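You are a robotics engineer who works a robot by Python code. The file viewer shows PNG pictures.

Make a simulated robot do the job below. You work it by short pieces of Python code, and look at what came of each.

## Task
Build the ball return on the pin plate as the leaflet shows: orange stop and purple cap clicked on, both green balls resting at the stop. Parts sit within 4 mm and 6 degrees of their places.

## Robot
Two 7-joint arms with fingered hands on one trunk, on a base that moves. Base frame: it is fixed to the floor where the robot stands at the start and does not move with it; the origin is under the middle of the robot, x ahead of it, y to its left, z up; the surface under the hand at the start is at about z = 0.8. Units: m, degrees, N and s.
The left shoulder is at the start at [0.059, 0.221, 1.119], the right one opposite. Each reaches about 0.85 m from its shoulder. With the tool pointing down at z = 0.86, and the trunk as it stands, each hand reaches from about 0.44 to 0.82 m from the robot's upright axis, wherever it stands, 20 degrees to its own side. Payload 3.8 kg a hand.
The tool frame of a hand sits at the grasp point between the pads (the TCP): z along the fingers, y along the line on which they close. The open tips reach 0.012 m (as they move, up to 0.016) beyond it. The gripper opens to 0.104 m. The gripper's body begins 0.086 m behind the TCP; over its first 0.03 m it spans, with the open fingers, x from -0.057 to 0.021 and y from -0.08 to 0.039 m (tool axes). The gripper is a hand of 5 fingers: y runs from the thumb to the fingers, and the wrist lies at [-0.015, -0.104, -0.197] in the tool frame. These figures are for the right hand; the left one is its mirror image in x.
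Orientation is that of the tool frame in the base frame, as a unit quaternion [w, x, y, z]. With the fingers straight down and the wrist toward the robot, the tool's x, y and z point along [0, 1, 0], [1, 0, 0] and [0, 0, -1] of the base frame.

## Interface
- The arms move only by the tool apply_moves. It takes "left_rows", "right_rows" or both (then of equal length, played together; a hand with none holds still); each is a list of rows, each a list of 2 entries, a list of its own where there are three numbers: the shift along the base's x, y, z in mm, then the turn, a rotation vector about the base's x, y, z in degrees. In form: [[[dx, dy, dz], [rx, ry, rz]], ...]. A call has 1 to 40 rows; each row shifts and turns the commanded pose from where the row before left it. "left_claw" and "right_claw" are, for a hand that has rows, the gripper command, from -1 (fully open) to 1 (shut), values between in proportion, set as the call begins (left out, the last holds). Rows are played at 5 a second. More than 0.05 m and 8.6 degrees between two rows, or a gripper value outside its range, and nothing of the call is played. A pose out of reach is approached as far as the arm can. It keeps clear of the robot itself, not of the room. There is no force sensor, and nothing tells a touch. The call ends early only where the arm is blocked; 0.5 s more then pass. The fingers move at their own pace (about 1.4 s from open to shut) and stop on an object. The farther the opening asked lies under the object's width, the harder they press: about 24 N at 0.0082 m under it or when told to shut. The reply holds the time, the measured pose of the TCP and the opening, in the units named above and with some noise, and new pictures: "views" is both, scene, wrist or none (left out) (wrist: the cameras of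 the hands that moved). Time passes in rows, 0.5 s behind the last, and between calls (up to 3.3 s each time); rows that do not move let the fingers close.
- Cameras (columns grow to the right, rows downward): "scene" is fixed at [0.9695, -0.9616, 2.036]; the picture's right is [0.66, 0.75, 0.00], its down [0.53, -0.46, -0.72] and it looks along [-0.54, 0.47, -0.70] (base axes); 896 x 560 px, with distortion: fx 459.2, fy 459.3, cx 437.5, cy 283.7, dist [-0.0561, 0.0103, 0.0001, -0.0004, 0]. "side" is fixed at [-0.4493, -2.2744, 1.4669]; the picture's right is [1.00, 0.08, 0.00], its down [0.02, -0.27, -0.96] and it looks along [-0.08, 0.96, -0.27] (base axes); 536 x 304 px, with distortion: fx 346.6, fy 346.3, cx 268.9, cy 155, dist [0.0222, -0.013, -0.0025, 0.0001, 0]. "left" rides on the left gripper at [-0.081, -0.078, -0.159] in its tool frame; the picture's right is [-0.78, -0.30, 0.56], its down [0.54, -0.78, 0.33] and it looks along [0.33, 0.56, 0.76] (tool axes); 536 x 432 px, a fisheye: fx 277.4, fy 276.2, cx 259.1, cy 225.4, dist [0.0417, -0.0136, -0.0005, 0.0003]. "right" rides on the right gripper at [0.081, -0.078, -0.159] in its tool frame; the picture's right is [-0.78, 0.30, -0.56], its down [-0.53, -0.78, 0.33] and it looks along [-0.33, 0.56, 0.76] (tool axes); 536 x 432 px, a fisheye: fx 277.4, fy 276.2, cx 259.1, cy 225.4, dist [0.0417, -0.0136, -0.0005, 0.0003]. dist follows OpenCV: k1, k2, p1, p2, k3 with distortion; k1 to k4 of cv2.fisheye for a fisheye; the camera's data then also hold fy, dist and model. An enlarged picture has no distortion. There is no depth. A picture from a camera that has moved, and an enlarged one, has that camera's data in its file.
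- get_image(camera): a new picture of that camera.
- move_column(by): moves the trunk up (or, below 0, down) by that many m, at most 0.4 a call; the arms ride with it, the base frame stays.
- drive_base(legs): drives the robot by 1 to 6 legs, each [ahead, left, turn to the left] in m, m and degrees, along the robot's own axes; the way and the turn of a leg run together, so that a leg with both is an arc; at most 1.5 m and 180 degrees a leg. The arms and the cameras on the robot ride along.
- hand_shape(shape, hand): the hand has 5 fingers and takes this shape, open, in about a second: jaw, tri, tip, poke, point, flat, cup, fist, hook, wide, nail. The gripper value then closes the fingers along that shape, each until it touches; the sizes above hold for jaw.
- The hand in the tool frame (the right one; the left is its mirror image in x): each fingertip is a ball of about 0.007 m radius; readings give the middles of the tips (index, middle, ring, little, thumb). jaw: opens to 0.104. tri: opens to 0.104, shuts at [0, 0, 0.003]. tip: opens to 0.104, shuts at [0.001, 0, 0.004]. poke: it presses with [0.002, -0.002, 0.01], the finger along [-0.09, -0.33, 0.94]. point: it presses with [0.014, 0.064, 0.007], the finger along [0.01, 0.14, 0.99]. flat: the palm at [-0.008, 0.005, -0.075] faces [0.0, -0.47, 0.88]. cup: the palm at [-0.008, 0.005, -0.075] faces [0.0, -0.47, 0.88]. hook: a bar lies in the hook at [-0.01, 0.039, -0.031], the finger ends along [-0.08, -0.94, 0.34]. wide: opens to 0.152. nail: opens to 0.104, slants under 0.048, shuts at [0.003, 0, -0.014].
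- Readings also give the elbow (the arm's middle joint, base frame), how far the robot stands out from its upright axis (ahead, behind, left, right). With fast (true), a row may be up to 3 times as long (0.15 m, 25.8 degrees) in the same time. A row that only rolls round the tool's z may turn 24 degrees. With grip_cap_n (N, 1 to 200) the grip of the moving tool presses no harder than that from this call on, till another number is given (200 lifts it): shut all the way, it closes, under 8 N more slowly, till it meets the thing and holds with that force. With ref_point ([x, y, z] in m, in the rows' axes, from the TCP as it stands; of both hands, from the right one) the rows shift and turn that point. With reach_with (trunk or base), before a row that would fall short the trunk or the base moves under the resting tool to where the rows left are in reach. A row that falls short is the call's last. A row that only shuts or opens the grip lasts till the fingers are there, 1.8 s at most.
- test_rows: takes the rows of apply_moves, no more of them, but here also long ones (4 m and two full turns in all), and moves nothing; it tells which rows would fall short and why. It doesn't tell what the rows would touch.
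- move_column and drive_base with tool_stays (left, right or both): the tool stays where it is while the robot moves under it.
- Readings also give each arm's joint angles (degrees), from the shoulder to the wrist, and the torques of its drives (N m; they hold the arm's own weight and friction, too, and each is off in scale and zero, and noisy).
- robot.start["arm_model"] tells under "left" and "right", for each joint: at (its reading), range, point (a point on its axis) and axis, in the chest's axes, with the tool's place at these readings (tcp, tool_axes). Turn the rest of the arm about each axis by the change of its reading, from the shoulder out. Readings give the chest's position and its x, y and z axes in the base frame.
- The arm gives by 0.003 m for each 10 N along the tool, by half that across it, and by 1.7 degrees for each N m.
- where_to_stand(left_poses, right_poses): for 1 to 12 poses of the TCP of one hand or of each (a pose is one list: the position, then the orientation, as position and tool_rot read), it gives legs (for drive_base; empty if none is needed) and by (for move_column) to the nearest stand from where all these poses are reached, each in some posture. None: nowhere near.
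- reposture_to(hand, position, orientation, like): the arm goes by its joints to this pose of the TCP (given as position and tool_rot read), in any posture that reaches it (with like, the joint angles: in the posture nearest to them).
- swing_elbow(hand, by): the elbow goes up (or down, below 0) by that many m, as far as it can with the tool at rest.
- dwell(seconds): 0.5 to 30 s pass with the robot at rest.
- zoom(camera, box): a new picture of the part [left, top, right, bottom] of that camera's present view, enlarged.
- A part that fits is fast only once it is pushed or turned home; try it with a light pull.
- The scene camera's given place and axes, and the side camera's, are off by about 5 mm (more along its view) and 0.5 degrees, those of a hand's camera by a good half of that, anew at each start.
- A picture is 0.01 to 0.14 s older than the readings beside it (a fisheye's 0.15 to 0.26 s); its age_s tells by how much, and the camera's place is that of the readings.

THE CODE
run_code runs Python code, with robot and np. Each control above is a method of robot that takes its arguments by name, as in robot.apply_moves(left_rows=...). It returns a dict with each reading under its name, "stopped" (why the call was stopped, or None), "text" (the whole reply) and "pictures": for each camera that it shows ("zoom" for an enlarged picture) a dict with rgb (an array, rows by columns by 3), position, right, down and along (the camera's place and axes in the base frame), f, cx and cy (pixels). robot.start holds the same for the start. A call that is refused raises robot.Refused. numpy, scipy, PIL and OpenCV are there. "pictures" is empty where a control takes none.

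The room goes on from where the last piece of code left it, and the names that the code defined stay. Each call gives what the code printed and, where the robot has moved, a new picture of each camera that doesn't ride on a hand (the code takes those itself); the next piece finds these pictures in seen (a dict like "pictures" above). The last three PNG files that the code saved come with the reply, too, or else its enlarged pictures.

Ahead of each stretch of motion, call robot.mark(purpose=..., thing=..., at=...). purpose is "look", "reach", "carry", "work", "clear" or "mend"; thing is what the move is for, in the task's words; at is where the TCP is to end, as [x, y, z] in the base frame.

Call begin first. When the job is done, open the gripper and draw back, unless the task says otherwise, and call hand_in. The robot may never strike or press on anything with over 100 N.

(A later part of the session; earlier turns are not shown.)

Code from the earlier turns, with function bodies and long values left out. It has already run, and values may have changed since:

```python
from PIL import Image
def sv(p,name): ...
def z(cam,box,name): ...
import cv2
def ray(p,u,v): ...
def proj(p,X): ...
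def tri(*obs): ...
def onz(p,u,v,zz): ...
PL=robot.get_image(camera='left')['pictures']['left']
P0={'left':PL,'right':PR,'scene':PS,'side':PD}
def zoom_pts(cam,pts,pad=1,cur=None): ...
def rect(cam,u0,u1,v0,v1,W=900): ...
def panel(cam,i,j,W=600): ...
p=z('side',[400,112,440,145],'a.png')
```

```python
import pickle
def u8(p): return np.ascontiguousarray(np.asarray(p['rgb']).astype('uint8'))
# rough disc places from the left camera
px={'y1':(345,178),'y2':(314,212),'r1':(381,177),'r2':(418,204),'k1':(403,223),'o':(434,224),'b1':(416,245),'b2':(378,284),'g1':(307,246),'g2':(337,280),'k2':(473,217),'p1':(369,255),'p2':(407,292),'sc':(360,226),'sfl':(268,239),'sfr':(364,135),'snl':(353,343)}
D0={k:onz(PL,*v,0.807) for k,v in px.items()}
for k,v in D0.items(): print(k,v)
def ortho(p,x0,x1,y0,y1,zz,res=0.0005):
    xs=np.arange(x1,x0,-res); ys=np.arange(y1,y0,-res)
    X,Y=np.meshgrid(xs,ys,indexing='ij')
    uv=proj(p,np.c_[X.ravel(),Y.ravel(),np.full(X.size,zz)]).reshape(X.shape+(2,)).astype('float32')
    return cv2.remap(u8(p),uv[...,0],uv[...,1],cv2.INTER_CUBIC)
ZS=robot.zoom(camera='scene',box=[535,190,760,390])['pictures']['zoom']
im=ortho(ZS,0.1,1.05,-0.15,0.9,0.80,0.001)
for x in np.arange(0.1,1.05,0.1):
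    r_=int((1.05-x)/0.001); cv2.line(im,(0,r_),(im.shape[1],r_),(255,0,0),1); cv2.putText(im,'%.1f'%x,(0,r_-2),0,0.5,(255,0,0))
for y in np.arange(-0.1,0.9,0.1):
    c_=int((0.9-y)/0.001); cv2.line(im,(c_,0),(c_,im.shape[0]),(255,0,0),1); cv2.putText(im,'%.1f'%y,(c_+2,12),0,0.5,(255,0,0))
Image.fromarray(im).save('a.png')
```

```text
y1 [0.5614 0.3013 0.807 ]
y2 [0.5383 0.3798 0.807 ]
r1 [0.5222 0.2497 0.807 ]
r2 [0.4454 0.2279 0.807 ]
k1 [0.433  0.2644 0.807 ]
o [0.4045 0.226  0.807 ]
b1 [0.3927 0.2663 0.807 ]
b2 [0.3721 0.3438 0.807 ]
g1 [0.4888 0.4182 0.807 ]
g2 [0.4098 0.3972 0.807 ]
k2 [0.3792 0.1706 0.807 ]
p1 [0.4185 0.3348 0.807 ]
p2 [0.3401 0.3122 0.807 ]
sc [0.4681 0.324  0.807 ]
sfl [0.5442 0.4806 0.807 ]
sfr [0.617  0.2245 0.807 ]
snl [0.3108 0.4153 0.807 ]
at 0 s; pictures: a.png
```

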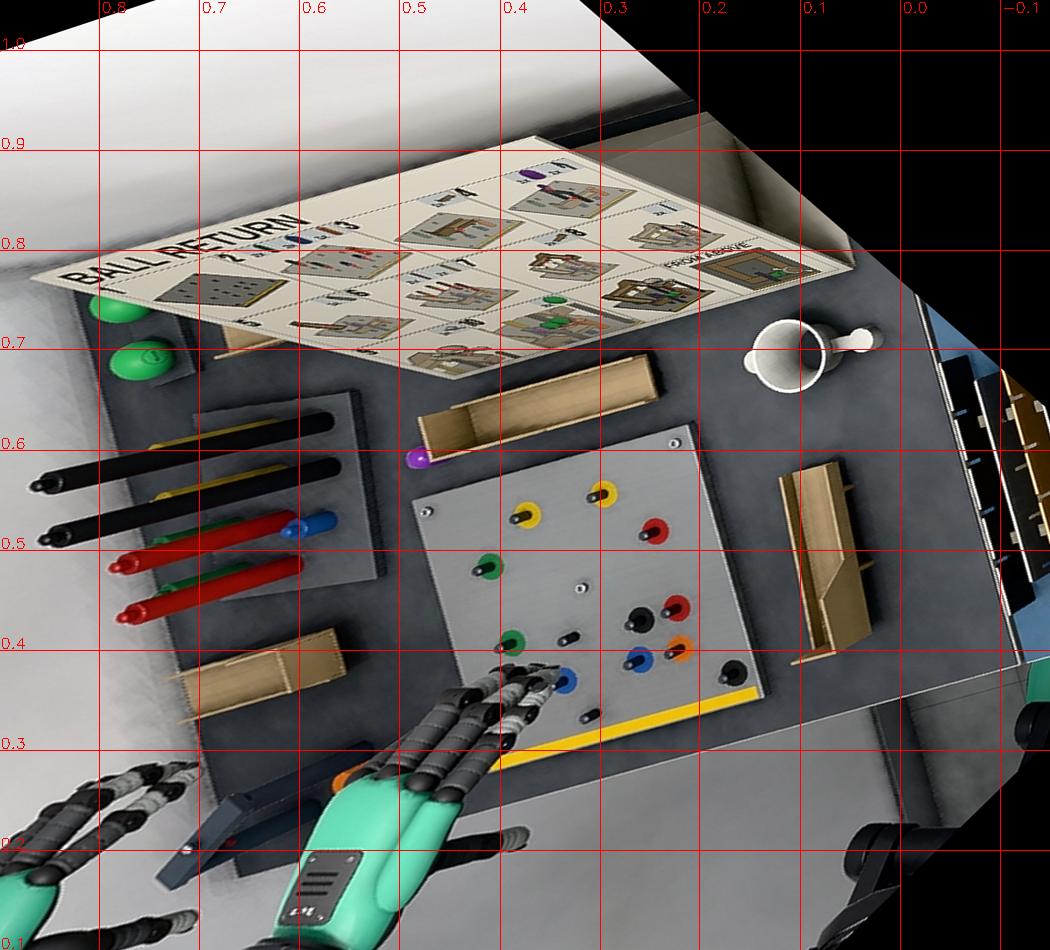

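```python
from scipy.optimize import least_squares
from scipy.spatial.transform import Rotation as Rot
from scipy import ndimage as ndi
def inview(p,X,m=8):
    R=np.array([p['right'],p['down'],p['along']]); c=(np.array(X)-p['position'])@R.T
    if c[2]<0.02: return False
    u,v=proj(p,X)[0]; H,W=p['rgb'].shape[:2]
    return m<u<W-m and m<v<H-m
def zoomat(cam,X,rad,cur=None):
    X=np.array(X,float)
    pts=[X+rad*np.array(d) for d in [(1,0,0),(-1,0,0),(0,1,0),(0,-1,0),(0,0,1),(0,0,-1)]]
    return zoom_pts(cam,pts,0,cur)
def patch(p,X,half=0.02,res=0.0002):
    return ortho(p,X[0]-half,X[0]+half,X[1]-half,X[1]+half,X[2],res)
ZZ={}
rows=[]
for cam in ['left','right','scene']:
    ims=[]
    for k,X in D0.items():
        if inview(P0[cam],X,2):
            ZZ[cam,k]=zoomat(cam,X,0.03); im=patch(ZZ[cam,k],X,0.02,0.00025)
        else: im=np.zeros((160,160,3),'uint8')
        im=cv2.resize(im,(160,160)); cv2.putText(im,k,(2,14),0,0.5,(255,0,255)); ims.append(im)
    ims.append(np.zeros((160,160,3),'uint8'))
    rows+= [np.hstack(ims[:9]),np.hstack(ims[9:])]
Image.fromarray(np.vstack(rows)).save('a.png')
```

```text
at 0 s; pictures: a.png
```

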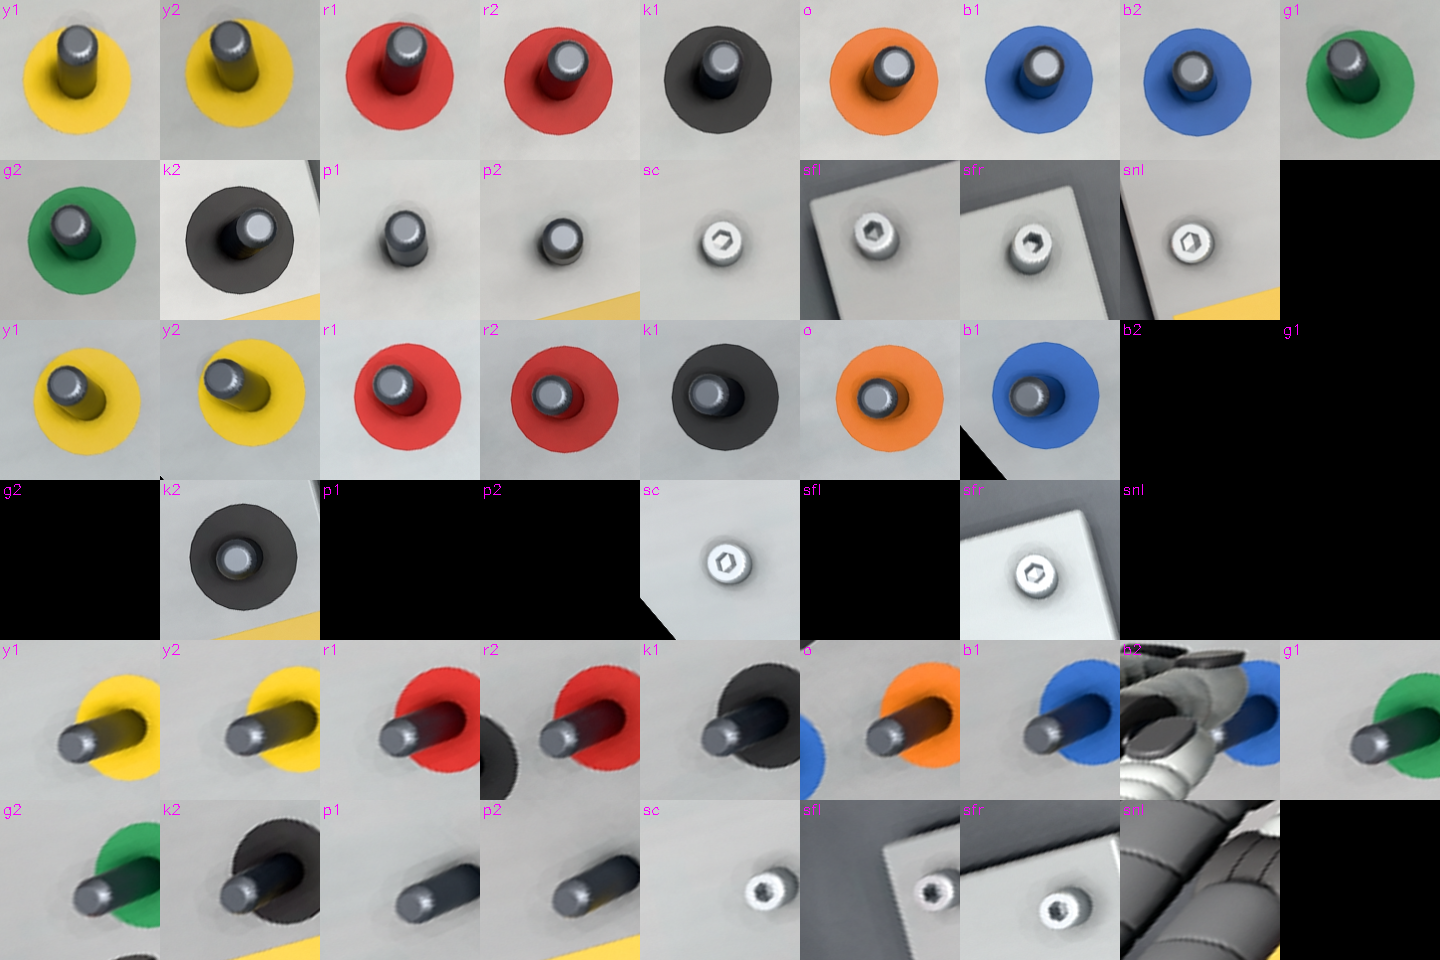

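```python
for cam in ['left','right']:
    a=np.array([np.r_[p['position'],p['along'],p['right']] for (c,k),p in ZZ.items() if c==cam]); print(cam,a.mean(0),a.std(0)*1000)
def circ_edges(p,X,r,search=0.003,n=120,step=0.00005):
    th=np.linspace(0,2*np.pi,n,endpoint=False); rs=np.arange(r-search,r+search,step)
    P=np.stack([X[0]+np.outer(np.cos(th),rs),X[1]+np.outer(np.sin(th),rs),np.full((n,len(rs)),X[2])],-1)
    uv=proj(p,P.reshape(-1,3)).reshape(n,len(rs),2).astype('float32')
    prof=cv2.remap(u8(p).astype('float32'),uv[...,0],uv[...,1],cv2.INTER_LINEAR)
    g=np.linalg.norm(ndi.gaussian_filter1d(prof,3,axis=1,order=1),axis=2)
    i=g.argmax(1); return P[np.arange(n),i][:,:2],g.max(1)
def ransac_circle(pts,r0,rtol=0.001,tol=0.00025,it=400,seed=0):
    rng=np.random.default_rng(seed); best=None
    for _ in range(it):
        a,b,c=pts[rng.choice(len(pts),3,replace=False)]
        A=2*np.array([b-a,c-a]); 
        if abs(np.linalg.det(A))<1e-7: continue
        cc=np.linalg.solve(A,[b@b-a@a,c@c-a@a]); r=np.linalg.norm(a-cc)
        if abs(r-r0)>rtol: continue
        inl=abs(np.linalg.norm(pts-cc,axis=1)-r)<tol
        if best is None or inl.sum()>best[0].sum(): best=(inl,cc,r)
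    if best is None: return None
    inl,cc,r=best
    s=least_squares(lambda q:(np.linalg.norm(pts[inl]-q[:2],axis=1)-q[2])*1000,np.r_[cc,r])
    return s.x[:2],s.x[2],inl.mean()
def fit_disc(p,X,r=0.0135,search=0.004):
    X=np.array(X,float)
    for s in (search,0.0015):
        pts,g=circ_edges(p,X,r,s); o=ransac_circle(pts,r)
        if o is None: return None
        X[:2]=o[0]
    return X,o[1],o[2]
discs=['y1','y2','r1','r2','k1','o','b1','b2','g1','g2','k2']
OBS=[]
for (cam,k),p in ZZ.items():
    if k in discs:
        X=D0[k]+({'scene':np.array([0,-0.0125,0]),'right':np.array([0,-0.001,0])}.get(cam,0))
        o=fit_disc(p,X); print(cam,k,o)
```

```text
left [ 0.2802  0.307   1.2205  0.556   0.3328 -0.7617 -0.2965 -0.7767 -0.5557] [0. 0. 0. 0. 0. 0. 0. 0. 0.]
right [ 0.4016  0.1018  1.309   0.5555 -0.3338 -0.7616  0.2961 -0.7765  0.5563] [0. 0. 0. 0. 0. 0. 0. 0. 0.]
left y1 (array([0.5613, 0.302 , 0.807 ]), np.float64(0.013598389224163883), np.float64(0.9416666666666667))
left y2 (array([0.5399, 0.38  , 0.807 ]), np.float64(0.013560392131311542), np.float64(0.9333333333333333))
left r1 (array([0.5231, 0.2497, 0.807 ]), np.float64(0.013583750286090443), np.float64(1.0))
left r2 (array([0.4451, 0.2285, 0.807 ]), np.float64(0.013570833674974199), np.float64(1.0))
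left k1 (array([0.433 , 0.2649, 0.807 ]), np.float64(0.013566668962129965), np.float64(1.0))
left o (array([0.4041, 0.2251, 0.807 ]), np.float64(0.013580417556976315), np.float64(1.0))
left b1 (array([0.3927, 0.2665, 0.807 ]), np.float64(0.01357250106284742), np.float64(1.0))
left b2 (array([0.3715, 0.3444, 0.807 ]), np.float64(0.013576251030846394), np.float64(1.0))
left g1 (array([0.4876, 0.4181, 0.807 ]), np.float64(0.013591666699241927), np.float64(1.0))
left g2 (array([0.4096, 0.3968, 0.807 ]), np.float64(0.013586250053283943), np.float64(1.0))
left k2 (array([0.3791, 0.1707, 0.807 ]), np.float64(0.013555416674703299), np.float64(1.0))
right y1 (array([0.5609, 0.2995, 0.807 ]), np.float64(0.01347625019988832), np.float64(1.0))
right y2 (array([0.5401, 0.3769, 0.807 ]), np.float64(0.013463503999897958), np.float64(0.9083333333333333))
right r1 (array([0.5229, 0.2477, 0.807 ]), np.float64(0.013464583451606177), np.float64(1.0))
right r2 (array([0.4455, 0.2269, 0.807 ]), np.float64(0.013456250003274151), np.float64(1.0))
right k1 (array([0.4337, 0.2631, 0.807 ]), np.float64(0.013450000461012886), np.float64(1.0))
right o (array([0.4048, 0.2237, 0.807 ]), np.float64(0.013460000030178275), np.float64(1.0))
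right b1 (array([0.3938, 0.2648, 0.807 ]), np.float64(0.013459583846470745), np.float64(1.0))
right k2 (array([0.3799, 0.1698, 0.807 ]), np.float64(0.013444166811271484), np.float64(1.0))
scene y1 (array([0.5594, 0.2891, 0.807 ]), np.float64(0.013275209689702897), np.float64(0.8916666666666667))
scene y2 (array([0.5385, 0.365 , 0.807 ]), np.float64(0.013259752409843924), np.float64(0.8833333333333333))
scene r1 (array([0.5222, 0.2378, 0.807 ]), np.float64(0.013289350957976698), np.float64(0.8916666666666667))
scene r2 (array([0.4458, 0.2163, 0.807 ]), np.float64(0.013286674578931854), np.float64(0.8833333333333333))
scene k1 (array([0.434 , 0.2519, 0.807 ]), np.float64(0.013266492324057305), np.float64(0.9))
scene o (array([0.4057, 0.2128, 0.807 ]), np.float64(0.01326291847575807), np.float64(0.9))
scene b1 (array([0.3946, 0.2531, 0.807 ]), np.float64(0.01326857909171632), np.float64(0.9))
scene b2 (array([0.3738, 0.3289, 0.807 ]), np.float64(0.013260250286619483), np.float64(0.7583333333333333))
scene g1 (array([0.4873, 0.4016, 0.807 ]), np.float64(0.013276089540284404), np.float64(0.9166666666666666))
scene g2 (array([0.411 , 0.3803, 0.807 ]), np.float64(0.013289372340292554), np.float64(0.925))
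scene k2 (array([0.3813, 0.1594, 0.807 ]), np.float64(0.013259397755742244), np.float64(0.9083333333333333))
at 0 s; pictures: none, as the robot has not moved
```

```python
def raw(p): return {k:v for k,v in p.items() if k!='rgb'}
OBS=[]  # (cam, pic(raw), name, u, v)
for (cam,k),p in ZZ.items():
    if k in discs:
        X=D0[k]+({'scene':np.array([0,-0.0125,0]),'right':np.array([0,-0.001,0])}.get(cam,0))
        o=fit_disc(p,X); OBS.append((cam,raw(p),k,*proj(p,o[0])[0]))
DL={k:onz(p,u,v,0.807) for cam,p,k,u,v in OBS if cam=='left'}
a=np.mean([np.arctan2(*(DL['g1']-DL['g2'])[1::-1]),np.arctan2(*(DL['r1']-DL['r2'])[1::-1]),np.arctan2(*(DL['y2']-DL['y1'])[1::-1])-np.pi/2,np.arctan2(*(DL['b2']-DL['b1'])[1::-1])-np.pi/2])
print(np.degrees(a))
c=np.mean([DL[k] for k in ['g1','g2','r1','r2','y1','y2','b1','b2']],0)
Rz=lambda a:np.array([[np.cos(a),-np.sin(a),0],[np.sin(a),np.cos(a),0],[0,0,1]])
s=0.08/0.08085
for k in DL: print(k,(Rz(a).T@(DL[k]-c))*s*1000)
print(c)
p=zoomat('side',[0.46,0.32,0.81],0.16); Image.fromarray(u8(p)).resize((1340,765),Image.LANCZOS).save('a.png'); ZD=p
```

```text
15.277728262702327
y1 [ 85.0866 -45.0142  -0.    ]
y2 [85.0473 34.993  -0.    ]
r1 [ 34.9958 -84.9893  -0.    ]
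r2 [-45.0457 -84.9435  -0.    ]
k1 [-47.0483 -46.9752  -0.    ]
o [-85.036  -77.4248  -0.    ]
b1 [-85.0439 -34.9544  -0.    ]
b2 [-85.0365  44.965   -0.    ]
g1 [45.0253 84.9786 -0.    ]
g2 [-35.0289  84.9648  -0.    ]
k2 [-123.0277 -122.8476   -0.    ]
[0.4664 0.3233 0.807 ]
at 0 s; pictures: a.png
```

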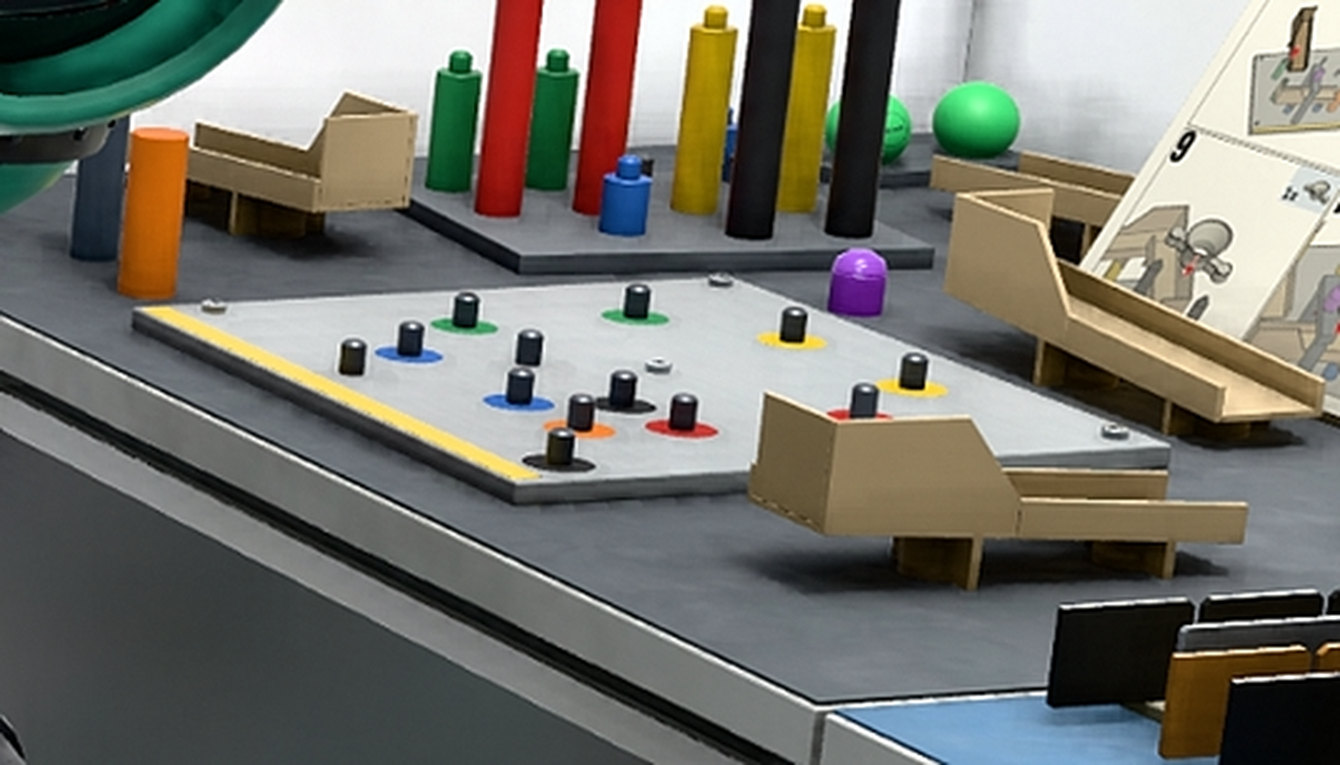

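```python
PM={'y1':(85,-45),'y2':(85,35),'r1':(35,-85),'r2':(-45,-85),'k1':(-47,-47),'o':(-85,-77.5),'b1':(-85,-35),'b2':(-85,45),'g1':(45,85),'g2':(-35,85),'k2':(-123,-123)}
PM={k:np.array([v[0],v[1],0])/1000 for k,v in PM.items()}
CAL={c:np.zeros(7) for c in ['left','right','scene','side']}
def corr(p,cam,q=None):
    q=CAL[cam] if q is None else q
    R=np.array([p['right'],p['down'],p['along']]).T
    U,_,Vt=np.linalg.svd(R); R=U@Vt
    R2=R@Rot.from_rotvec(q[:3]).as_matrix()
    o=dict(p); o['position']=np.array(p['position'])+R@q[3:6]; o['right'],o['down'],o['along']=R2.T
    o['f']=p['f']*(1+q[6])
    if 'fy' in p: o['fy']=p['fy']*(1+q[6])
    return o
PLATE=np.array([0.4664,0.3233,0.809,a])
def W(x,pl=None):
    pl=PLATE if pl is None else pl
    return pl[:3]+np.array(x,float)@Rz(pl[3]).T
def T(x,pl=None):
    pl=PLATE if pl is None else pl
    return (np.array(x,float)-pl[:3])@Rz(pl[3])
# side camera: rough disc centres, then refine
sp={'g2':(465,327),'g1':(636,317),'b2':(409,355),'b1':(518,402),'o':(579,429),'r2':(682,429),'y2':(791,342),'y1':(912,388),'k2':(559,463)}
OBS=[o for o in OBS if o[0]!='side']
for k,(u,v) in sp.items():
    OBS.append(('side',raw(ZD),k,(u+0.5)/2.5-0.5,(v+0.5)/2.5-0.5))
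cams=['left','right','scene','side']
SIG={'left':[0.005]*3+[0.003]*3+[1e-5],'right':[0.005]*3+[0.003]*3+[1e-5],'scene':[0.009]*3+[0.005,0.005,0.02,1e-5],'side':[0.009]*3+[0.005,0.005,0.02,1e-5]}
def res(x):
    pl=x[:4]; out=[]
    for cam,p,k,u,v in OBS:
        q=x[4+7*cams.index(cam):][:7]; pc=corr(p,cam,q); X=W(PM[k],pl)
        d=np.linalg.norm(X-pc['position'])
        out+=list((proj(pc,X)[0]-[u,v])/pc['f']*d/(0.0005 if cam=='side' else 0.0001))
    for i,cn in enumerate(cams): out+=list(x[4+7*i:][:7]/SIG[cn])
    return np.array(out)
s=least_squares(res,np.r_[PLATE,np.zeros(28)],x_scale=0.001)
PLATE=s.x[:4]; print(PLATE,np.degrees(PLATE[3]))
for i,cn in enumerate(cams): CAL[cn]=s.x[4+7*i:][:7]; print(cn,np.degrees(CAL[cn][:3]),CAL[cn][3:]*1000)
print(s.fun[:-28].round(1))
```

```text
[0.4642 0.3224 0.8103 0.2656] 15.215691061685394
left [-0.0467  0.115   0.0654] [ 0.2995 -0.3656  0.6496  0.    ]
right [-0.0305 -0.1284 -0.2002] [-0.2374 -1.4687 -2.9338  0.    ]
scene [0.4409 0.1897 0.1373] [-2.8213  1.902  -8.4126 -0.    ]
side [-0.0227  0.1209  0.1092] [ 0.4533  4.9646 -4.8237 -0.    ]
[ 0.2  0.1 -0.1 -0.2 -0.   0.  -0.   0.  -0.1  0.1  0.1  0.   0.  -0.1 -0.1  0.1 -0.   0.1  0.1 -0.   0.  -0.1  0.1 -0.1 -0.   0.2  0.1 -0.2  0.1 -0.  -0.1
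 -0.  -0.1 -0.1 -0.1  0.2  0.1 -0.1 -0.1  0.1  0.1 -0.  -0.1  0.   0.1  0.1 -0.1 -0.   0.1  0.1 -0.1  0.2  0.2 -0.3 -0.1 -0.3  0.   0.2 -0.1 -0.1 -0.3 -0.8
 -0.4  0.3  0.3 -0.3  0.6  0.6  0.4  0.3 -0.4  0.1  0.7 -0.8 -0.5  0.2 -0.3  0.6]
at 0 s; pictures: none, as the robot has not moved
```

```python
def Z(cam,X,rad,name=None,scale=1,cur=None):
    p=corr(zoomat(cam,X,rad,cur),cam)
    p['cam']=cam
    if scale!=1:
        im=u8(p); p['rgb']=cv2.resize(im,None,fx=scale,fy=scale,interpolation=cv2.INTER_CUBIC)
        p['f']*=scale; p['cx']=(p['cx']+0.5)*scale-0.5; p['cy']=(p['cy']+0.5)*scale-0.5
    if name: sv(p,name)
    return p
A=Z('scene',W([0.15,0.25,0.07]),0.12,'a.png',1.5)
B=Z('side',W([0.15,0.25,0.08]),0.11,'b.png',2.5)
```

```text
at 0 s; pictures: a.png, b.png
```

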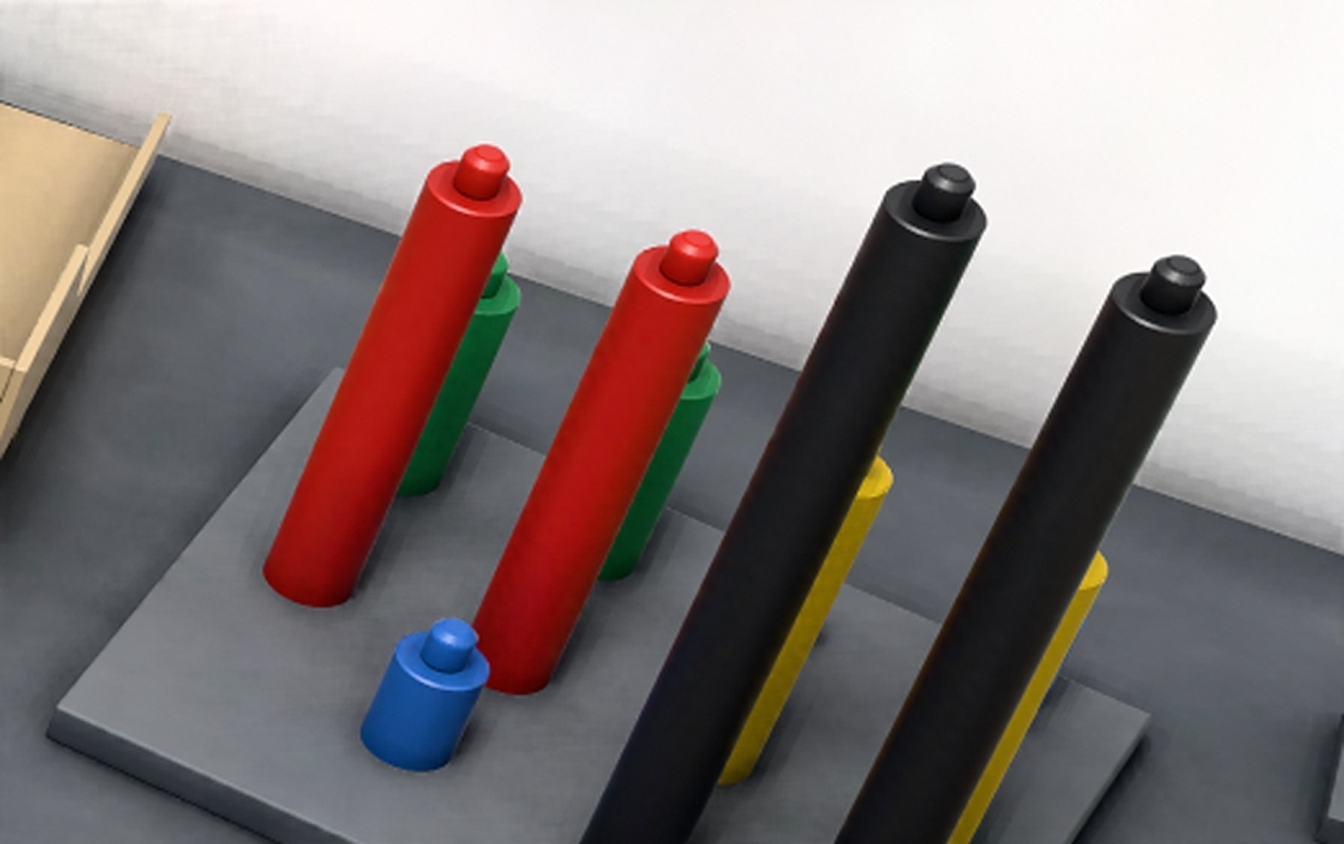

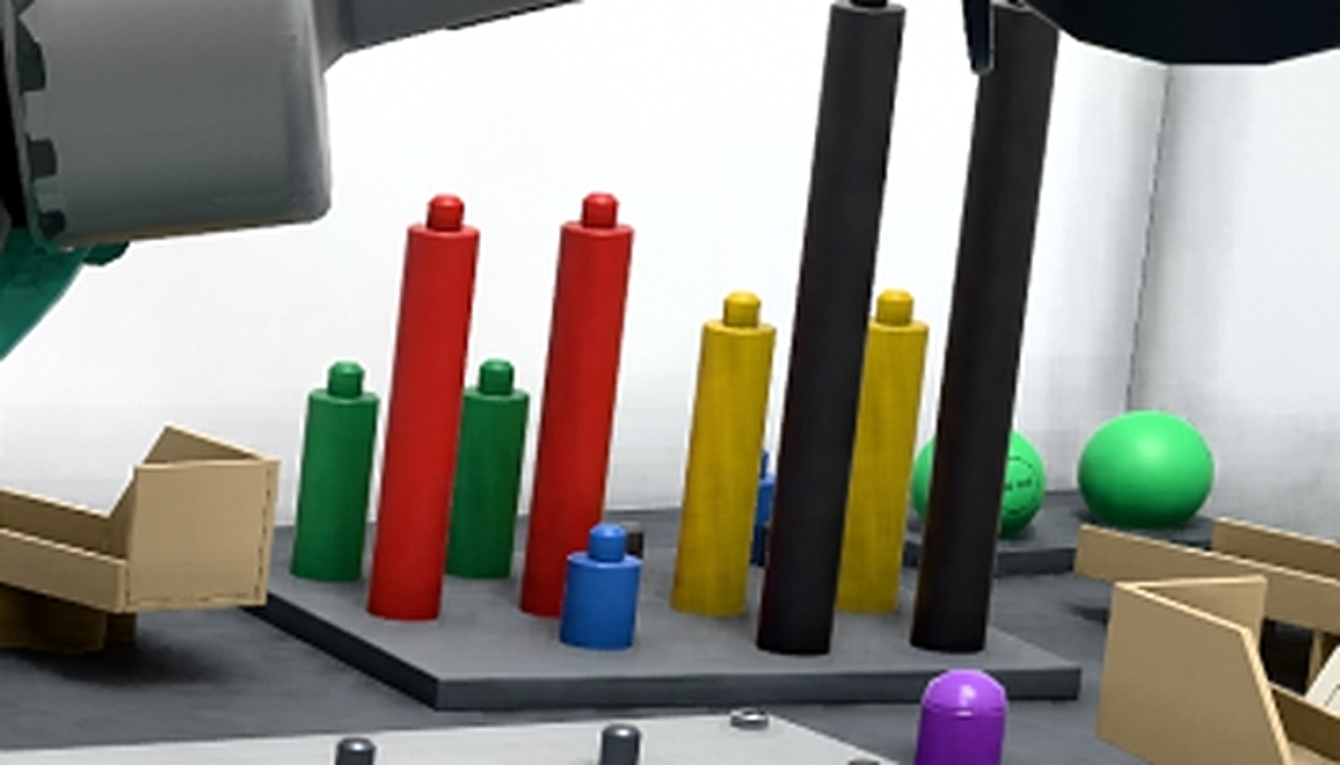

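```python
def tt(name,*obs):
    X,e=tri(*obs); print(name,'W',X,'T',(T(X)*1000).round(1),e); return X
RK={}
RK['r_a']=tt('red a peg',(A,486,153),(B,446,197))
RK['r_b']=tt('red b peg',(A,695,238),(B,600,195))
tt('red a shoulder',(A,474,188),(B,443,231))
tt('red a foot',(A,310,573),(B,404,613))
tt('red b foot',(A,512,661),(B,556,611))
RK['b_a']=tt('blue peg',(A,454,628),(B,608,526))
tt('blue sh',(A,443,659),(B,604,559));tt('blue foot',(A,407,735),(B,597,642))
tt('green a foot',(A,405,463),(B,326,575));tt('green b foot',(A,600,549),(B,477,572))
tt('green a sh',(A,477,289),(B,343,394));tt('green b sh',(A,678,373),(B,494,392))
tt('yel a sh',(A,847,474),(B,739,327));tt('yel b sh',(A,1063,565),(B,893,325))
tt('black a sh',(A,935,209),(B,868,7));
tt('rack corner',(A,56,711),(B,438,681));tt('rack corner bot',(A,47,735),(B,438,708));
for n,u,v in [('rack nl',335,368),('rack fl',1150,715)]: print(n,T(onz(A,u,v,0.810))*1000)
```

```text
red a peg W [0.487  0.6148 0.9342] T [ 98.7 276.1 123.9] [0.0, 0.0]
red b peg W [0.5326 0.6213 0.9341] T [144.4 270.5 123.9] [0.0, 0.0]
red a shoulder W [0.4873 0.6155 0.9241] T [ 99.3 276.8 113.8] [0.1, 0.1]
red a foot W [0.4876 0.6156 0.8105] T [ 99.6 276.8   0.3] [0.6, 0.6]
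red b foot W [0.5338 0.6236 0.8099] T [146.3 272.3  -0.4] [0.4, 0.4]
blue peg W [0.5314 0.5799 0.8446] T [132.5 230.8  34.4] [0.2, 0.2]
blue sh W [0.5317 0.5811 0.8347] T [133.1 231.9  24.4] [0.1, 0.1]
blue foot W [0.5317 0.581  0.8107] T [133.1 231.8   0.4] [0.7, 0.7]
green a foot W [0.4812 0.6694 0.8096] T [107.5 330.4  -0.6] [0.6, 0.6]
green b foot W [0.5271 0.6752 0.8098] T [153.3 323.9  -0.5] [0.4, 0.4]
green a sh W [0.4806 0.6672 0.8644] T [106.4 328.4  54.1] [0.6, 0.6]
green b sh W [0.5264 0.6738 0.8643] T [152.3 322.7  54. ] [0.6, 0.6]
yel a sh W [0.5793 0.6286 0.8937] T [191.4 265.2  83.4] [0.8, 0.8]
yel b sh W [0.6252 0.6349 0.8936] T [237.4 259.3  83.4] [0.8, 0.8]
black a sh W [0.5856 0.5766 0.9974] T [183.9 213.4 187.1] [0.0, 0.0]
rack corner W [0.4731 0.5325 0.8087] T [ 63.7 200.4  -1.6] [0.4, 0.4]
rack corner bot W [0.4735 0.5323 0.8011] T [ 64.1 200.1  -9.1] [0.0, 0.0]
rack nl [ 84.0516 357.2946  -0.2611]
rack fl [271.6024 333.6877  -0.2611]
at 0 s; pictures: none, as the robot has not moved
```

```python
st=robot.start
A=Z('scene',np.array(st['right_position'])+[-0.03,0,0.09],0.16,'a.png',1.5)
B=Z('side',np.array(st['right_position'])+[-0.1,0.1,0.07],0.22,'b.png',2.5)
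C=Z('scene',np.array(st['left_position'])+[-0.05,0,0.12],0.2,'c.png',1.5)
```

```text
at 0 s; pictures: a.png, b.png, c.png
```

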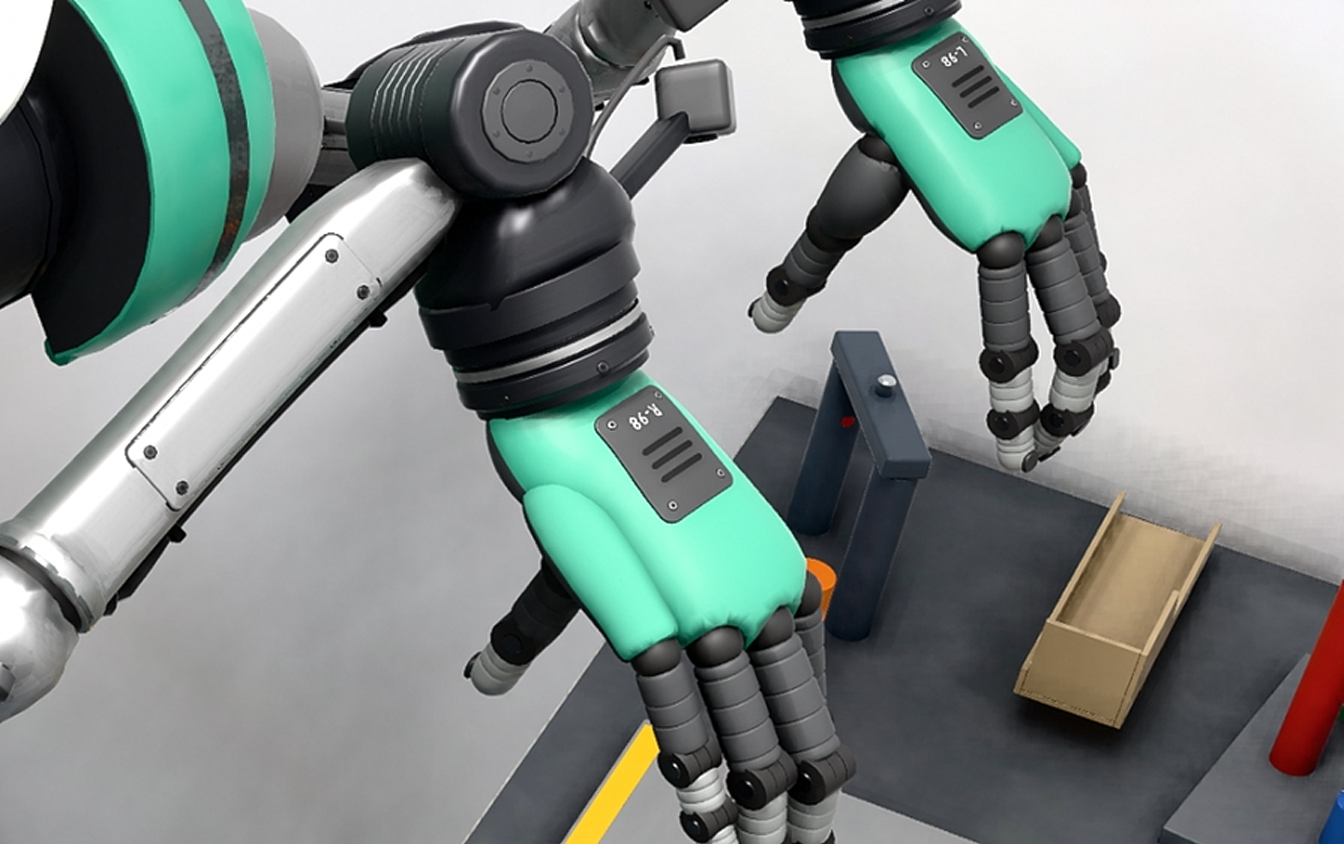

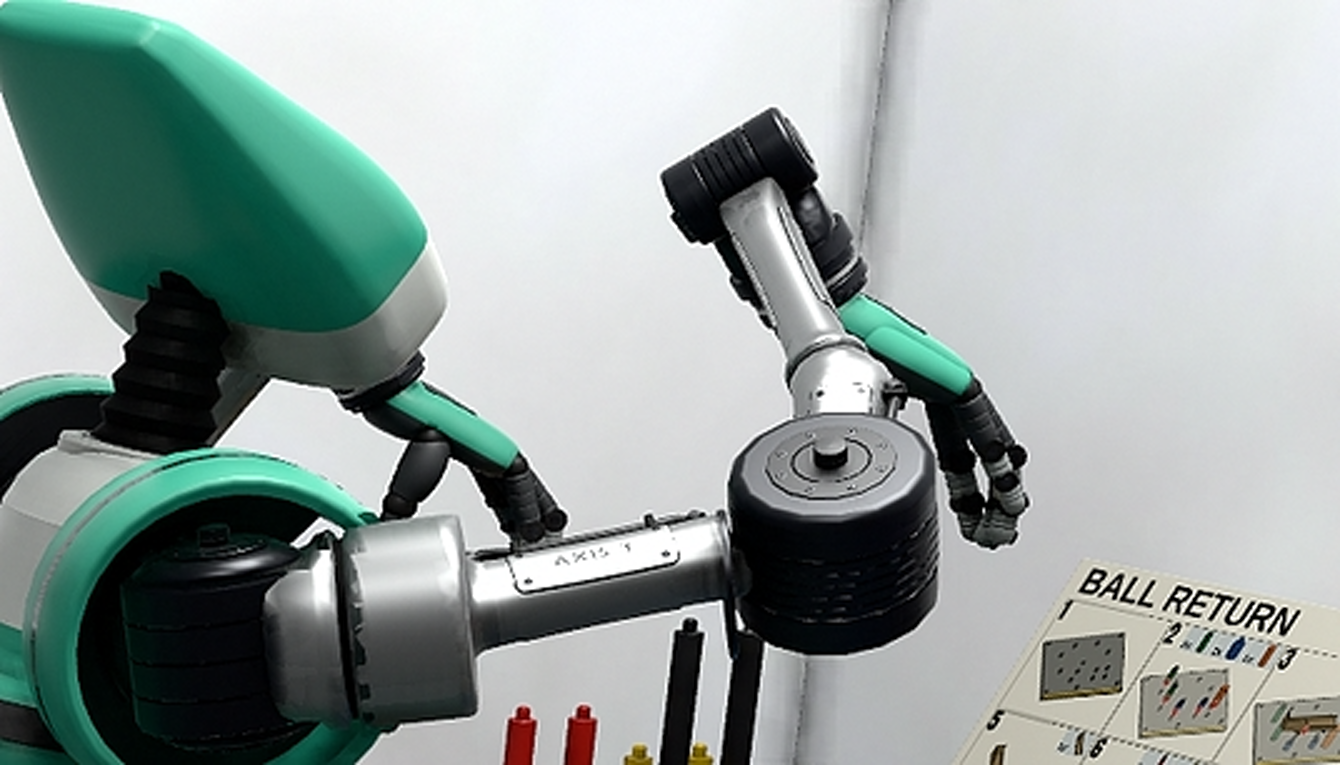

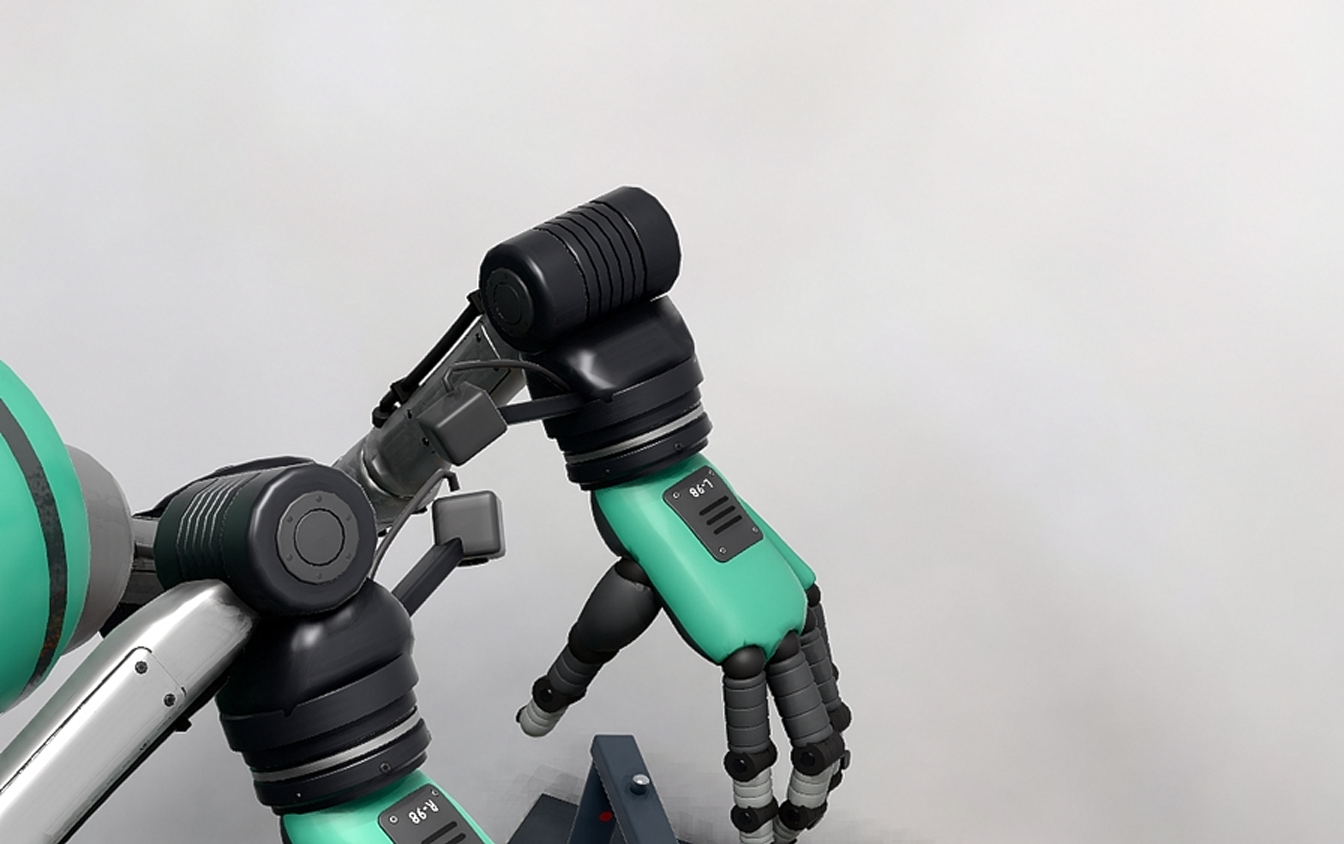

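```python
AM=robot.start['arm_model']
def fk(hand,q,chest,full=False):
    m=AM[hand]; R=np.eye(3); t=np.zeros(3); pts=[];axs=[]
    for i in range(7):
        ax=np.array(m['axis'][i]); ax=ax/np.linalg.norm(ax); p=np.array(m['point'][i])
        pts.append(R@p+t); axs.append(R@ax)
        Ri=Rot.from_rotvec(ax*np.radians(q[i]-m['at'][i])).as_matrix()
        t=t+R@(p-Ri@p); R=R@Ri
    cp,cR=chest
    P=cp+cR@(R@np.array(m['tcp'])+t); RR=cR@R@np.array(m['tool_axes']).T
    if full: return P,RR,np.array([cp+cR@x for x in pts]),np.array([cR@x for x in axs])
    return P,RR
def chest_of(r): return np.array(r['chest position']),np.array(r['chest axes']).T
def Rdown(psi,pitch=0,roll=0):
    c,s=np.cos(np.radians(psi)),np.sin(np.radians(psi))
    R=np.array([[-s,c,0],[c,s,0],[0,0,-1.]]).T
    return R@Rot.from_euler('xy',[pitch,roll],degrees=True).as_matrix()
def quat(R): q=Rot.from_matrix(R).as_quat(); return [float(q[3]),float(q[0]),float(q[1]),float(q[2])]
def RofQ(q): return Rot.from_quat([q[1],q[2],q[3],q[0]]).as_matrix()
def ik(hand,P,R,chest,q0,wnull=0.02,iters=80):
    rg=np.array(AM[hand]['range']); q=np.array(q0,float); mid=rg.mean(1); half=(rg[:,1]-rg[:,0])/2
    for it in range(iters):
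        p,Rc,pts,axs=fk(hand,q,chest,True)
        e=np.r_[P-p,0.2*Rot.from_matrix(R@Rc.T).as_rotvec()]
        J=np.vstack([np.cross(axs,p-pts).T,0.2*axs.T])
        Jp=J.T@np.linalg.inv(J@J.T+1e-5*np.eye(6))
        n=np.linalg.norm(e); 
        if n>0.05: e*=0.05/n
        x=(q-mid)/half
        g=-x**7*wnull*8*(it<iters-10)
        dq=Jp@e+(np.eye(7)-Jp@J)@g
        q=np.clip(q+np.degrees(np.clip(dq,-0.2,0.2)),rg[:,0]+1,rg[:,1]-1)
    p,Rc,pts,axs=fk(hand,q,chest,True)
    err=np.linalg.norm(P-p)+0.2*np.linalg.norm(Rot.from_matrix(R@Rc.T).as_rotvec())
    marg=np.min(np.minimum(q-rg[:,0],rg[:,1]-q))
    return q,err,marg,pts
ch0=chest_of(st)
print(fk('left',st['left_joint angles'],ch0,True))
tests={'green a':([0.4806,0.667,0.853],8),'green b':([0.526,0.674,0.853],8),'blue b':([0.61,0.68,0.83],8),'black b':([0.631,0.583,0.98],8),'ball':([0.74,0.745,0.83],15),'g1':(W(PM['g1'])+[0,0,0.05],15),'b1':(W(PM['b1'])+[0,0,0.02],15),'k2':(W(PM['k2'])+[0,0,0.17],15),'orange':([0.28,0.5,0.86],15),'gate':([0.25,0.57,0.9],15)}
for k,(P,psi) in tests.items():
    q,err,marg,pts=ik('left',np.array(P),Rdown(psi),ch0,st['left_joint angles'])
    r=robot.where_to_stand(left_poses=[list(map(float,P))+quat(Rdown(psi))])
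    print(k,q.round(),round(err,4),round(marg),(T(pts[3])*1000).round(),r['text'])
```

```text
(array([0.3572, 0.3879, 1.0622]), array([[ 0.0014,  1.    , -0.0004],
       [ 1.    , -0.0014, -0.0004],
       [-0.0004, -0.0004, -1.    ]]), array([[0.0587, 0.152 , 1.12  ],
       [0.0587, 0.221 , 1.12  ],
       [0.059 , 0.2966, 1.0759],
       [0.0793, 0.4841, 0.9916],
       [0.1442, 0.4759, 1.0788],
       [0.2529, 0.4031, 1.2595],
       [0.286 , 0.403 , 1.2155]]), array([[-0.    , -1.    ,  0.    ],
       [ 1.    ,  0.    ,  0.0037],
       [-0.0019, -0.8634,  0.5045],
       [ 0.7382, -0.3415, -0.5818],
       [-0.4873,  0.3265, -0.8099],
       [-0.2798, -0.937 , -0.2093],
       [-0.6016,  0.0011,  0.7989]]))
green a [ 17.  65.  16.  66.  71. -65. -22.] 0.0 50 [-307.  256.  199.] legs: [[0.0, 0.075, 0.0]]
by: 0.0
green b [ 43.  64.  -6.  52.  70. -64. -26.] 0.0 50 [-257.  235.  214.] legs: [[0.075, 0.075, 0.0]]
by: 0.0
blue b [ 79.  46. -18.  21.  52. -57. -41.] 0.0859 19 [-166.  152.  262.] legs: [[0.075, 0.15, 0.0]]
by: 0.0
black b [-50. 123.  42.  46. 125. -49. -14.] 0.0 16 [-198.  191.  378.] legs: [[0.075, 0.075, 0.0]]
by: 0.0
ball [-65. 146.  95.   3. 131. -63. -76.] 0.592 1 [-141.   77.  380.] legs: [[0.075, 0.3, 0.0]]
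by: -0.1
g1 [ -0.  66.  12. 117.  47. -71.  37.] 0.0 27 [-339.  266.  193.] legs: []
by: 0.0
b1 [ -5.  67.  -4. 143.  28. -81.  66.] 0.0157 1 [-348.  268.  192.] legs: []
by: 0.1
k2 [-16. 123.  43. 143.  78. -74. 100.] 0.0553 1 [-264.  208.  460.] legs: []
by: -0.1
orange [-29.  24.  63. 134.  57. -82.  -5.] 0.0 10 [-527.  185.  102.] legs: []
by: 0.0
gate [-32.  31.  76. 123.  68. -86. -12.] 0.0 21 [-518.  216.  127.] legs: []
by: 0.0
at 0 s; pictures: scene, side
```

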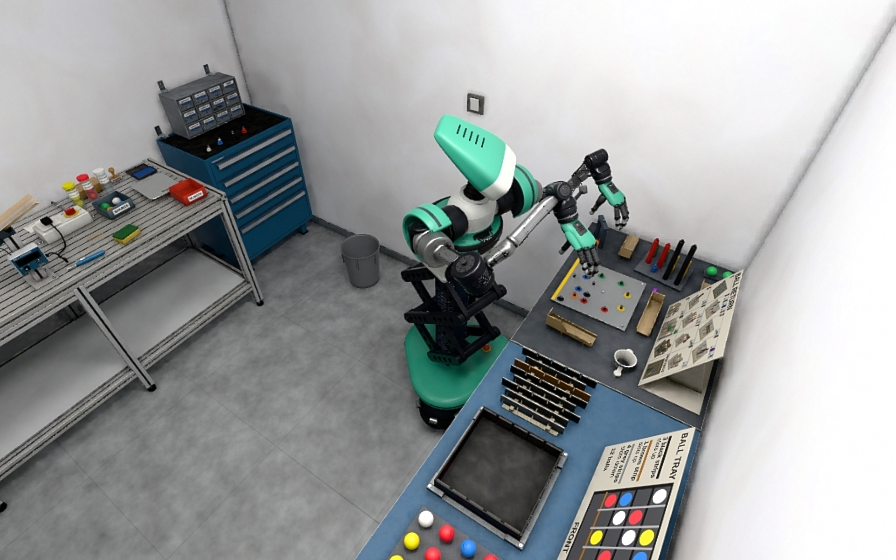

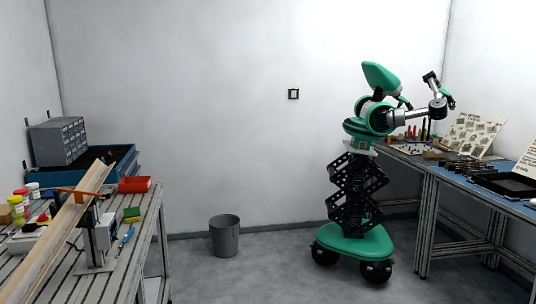

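```python
def rowto(P0_,R0,P1,R1): return [((np.array(P1)-P0_)*1000).tolist(),np.degrees(Rot.from_matrix(R1@R0.T).as_rotvec()).tolist()]
Pl=np.array(st['left_position']); Rl=RofQ(st['left_tool_rot'])
for P,psi in [([0.4806,0.667,0.853],8),([0.526,0.674,0.853],8),([0.61,0.68,0.83],8),([0.61,0.68,0.83],35),([0.69,0.72,0.83],35),([0.74,0.745,0.83],35),([0.74,0.58,0.83],15)]:
    r=robot.test_rows(left_rows=[rowto(Pl,Rl,P,Rdown(psi))]); print(P,psi,r['text'],'\n')
print(r.keys())
A=Z('scene',W([0.33,0.27,0.0]),0.1,'a.png',1.5)
B=Z('side',W([0.3,0.25,0.02]),0.1,'b.png',2.5)
```

```text
[0.4806, 0.667, 0.853] 8 every row is in reach
left fingertips at the last pose, as now bent (base frame): [[0.539, 0.668, 0.85], [0.537, 0.685, 0.849], [0.536, 0.702, 0.853], [0.531, 0.717, 0.872], [0.422, 0.658, 0.851]] 

[0.526, 0.674, 0.853] 8 every row is in reach
left fingertips at the last pose, as now bent (base frame): [[0.584, 0.675, 0.85], [0.583, 0.692, 0.849], [0.581, 0.709, 0.853], [0.576, 0.724, 0.872], [0.467, 0.665, 0.851]] 

[0.61, 0.68, 0.83] 8 left hand would fall short: row 1 (row 1: the arm is stretched; short by 0.026 m and 1.0 degrees; the last pose is in reach with the trunk moved by -0.1 m; with reach_with the robot looks for a place from which the rows are in reach)
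left fingertips at the last pose, as now bent (base frame): [[0.668, 0.681, 0.827], [0.667, 0.698, 0.826], [0.665, 0.715, 0.83], [0.66, 0.73, 0.849], [0.551, 0.671, 0.828]] 

[0.61, 0.68, 0.83] 35 every row is in reach
left fingertips at the last pose, as now bent (base frame): [[0.661, 0.708, 0.827], [0.652, 0.722, 0.826], [0.643, 0.737, 0.83], [0.632, 0.747, 0.849], [0.561, 0.646, 0.828]] 

[0.69, 0.72, 0.83] 35 left hand would fall short: row 1 (row 1: the arm is stretched; short by 0.093 m and 6.0 degrees; no clear posture reaches the last pose from here; it does with the base 0.071 m ahead and 0.071 to the left and the trunk moved by -0.15; with reach_with the robot looks for a place from which the rows are in reach)
left fingertips at the last pose, as now bent (base frame): [[0.741, 0.748, 0.827], [0.732, 0.762, 0.826], [0.723, 0.777, 0.83], [0.712, 0.787, 0.849], [0.641, 0.686, 0.828]] 

[0.74, 0.745, 0.83] 35 left hand would fall short: row 1 (row 1: the arm is stretched; short by 0.152 m and 10.0 degrees; no clear posture reaches the last pose from here; it does with the base 0.141 m ahead and 0.141 to the left; with reach_with the robot looks for a place from which the rows are in reach)
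left fingertips at the last pose, as now bent (base frame): [[0.791, 0.773, 0.827], [0.782, 0.787, 0.826], [0.773, 0.802, 0.83], [0.762, 0.812, 0.849], [0.691, 0.711, 0.828]] 

[0.74, 0.58, 0.83] 15 left hand would fall short: row 1 (row 1: the arm is stretched; short by 0.061 m and 1.0 degrees; the last pose is in reach with the trunk moved by -0.15 m; with reach_with the robot looks for a place from which the rows are in reach)
left fingertips at the last pose, as now bent (base frame): [[0.797, 0.589, 0.827], [0.794, 0.605, 0.826], [0.79, 0.622, 0.83], [0.784, 0.636, 0.849], [0.683, 0.564, 0.828]] 

dict_keys(['stopped', 'text', 'left hand would fall short', 'left fingertips at the last pose, as now bent (base frame)', 'pictures'])
at 0 s; pictures: scene, side, a.png, b.png
```

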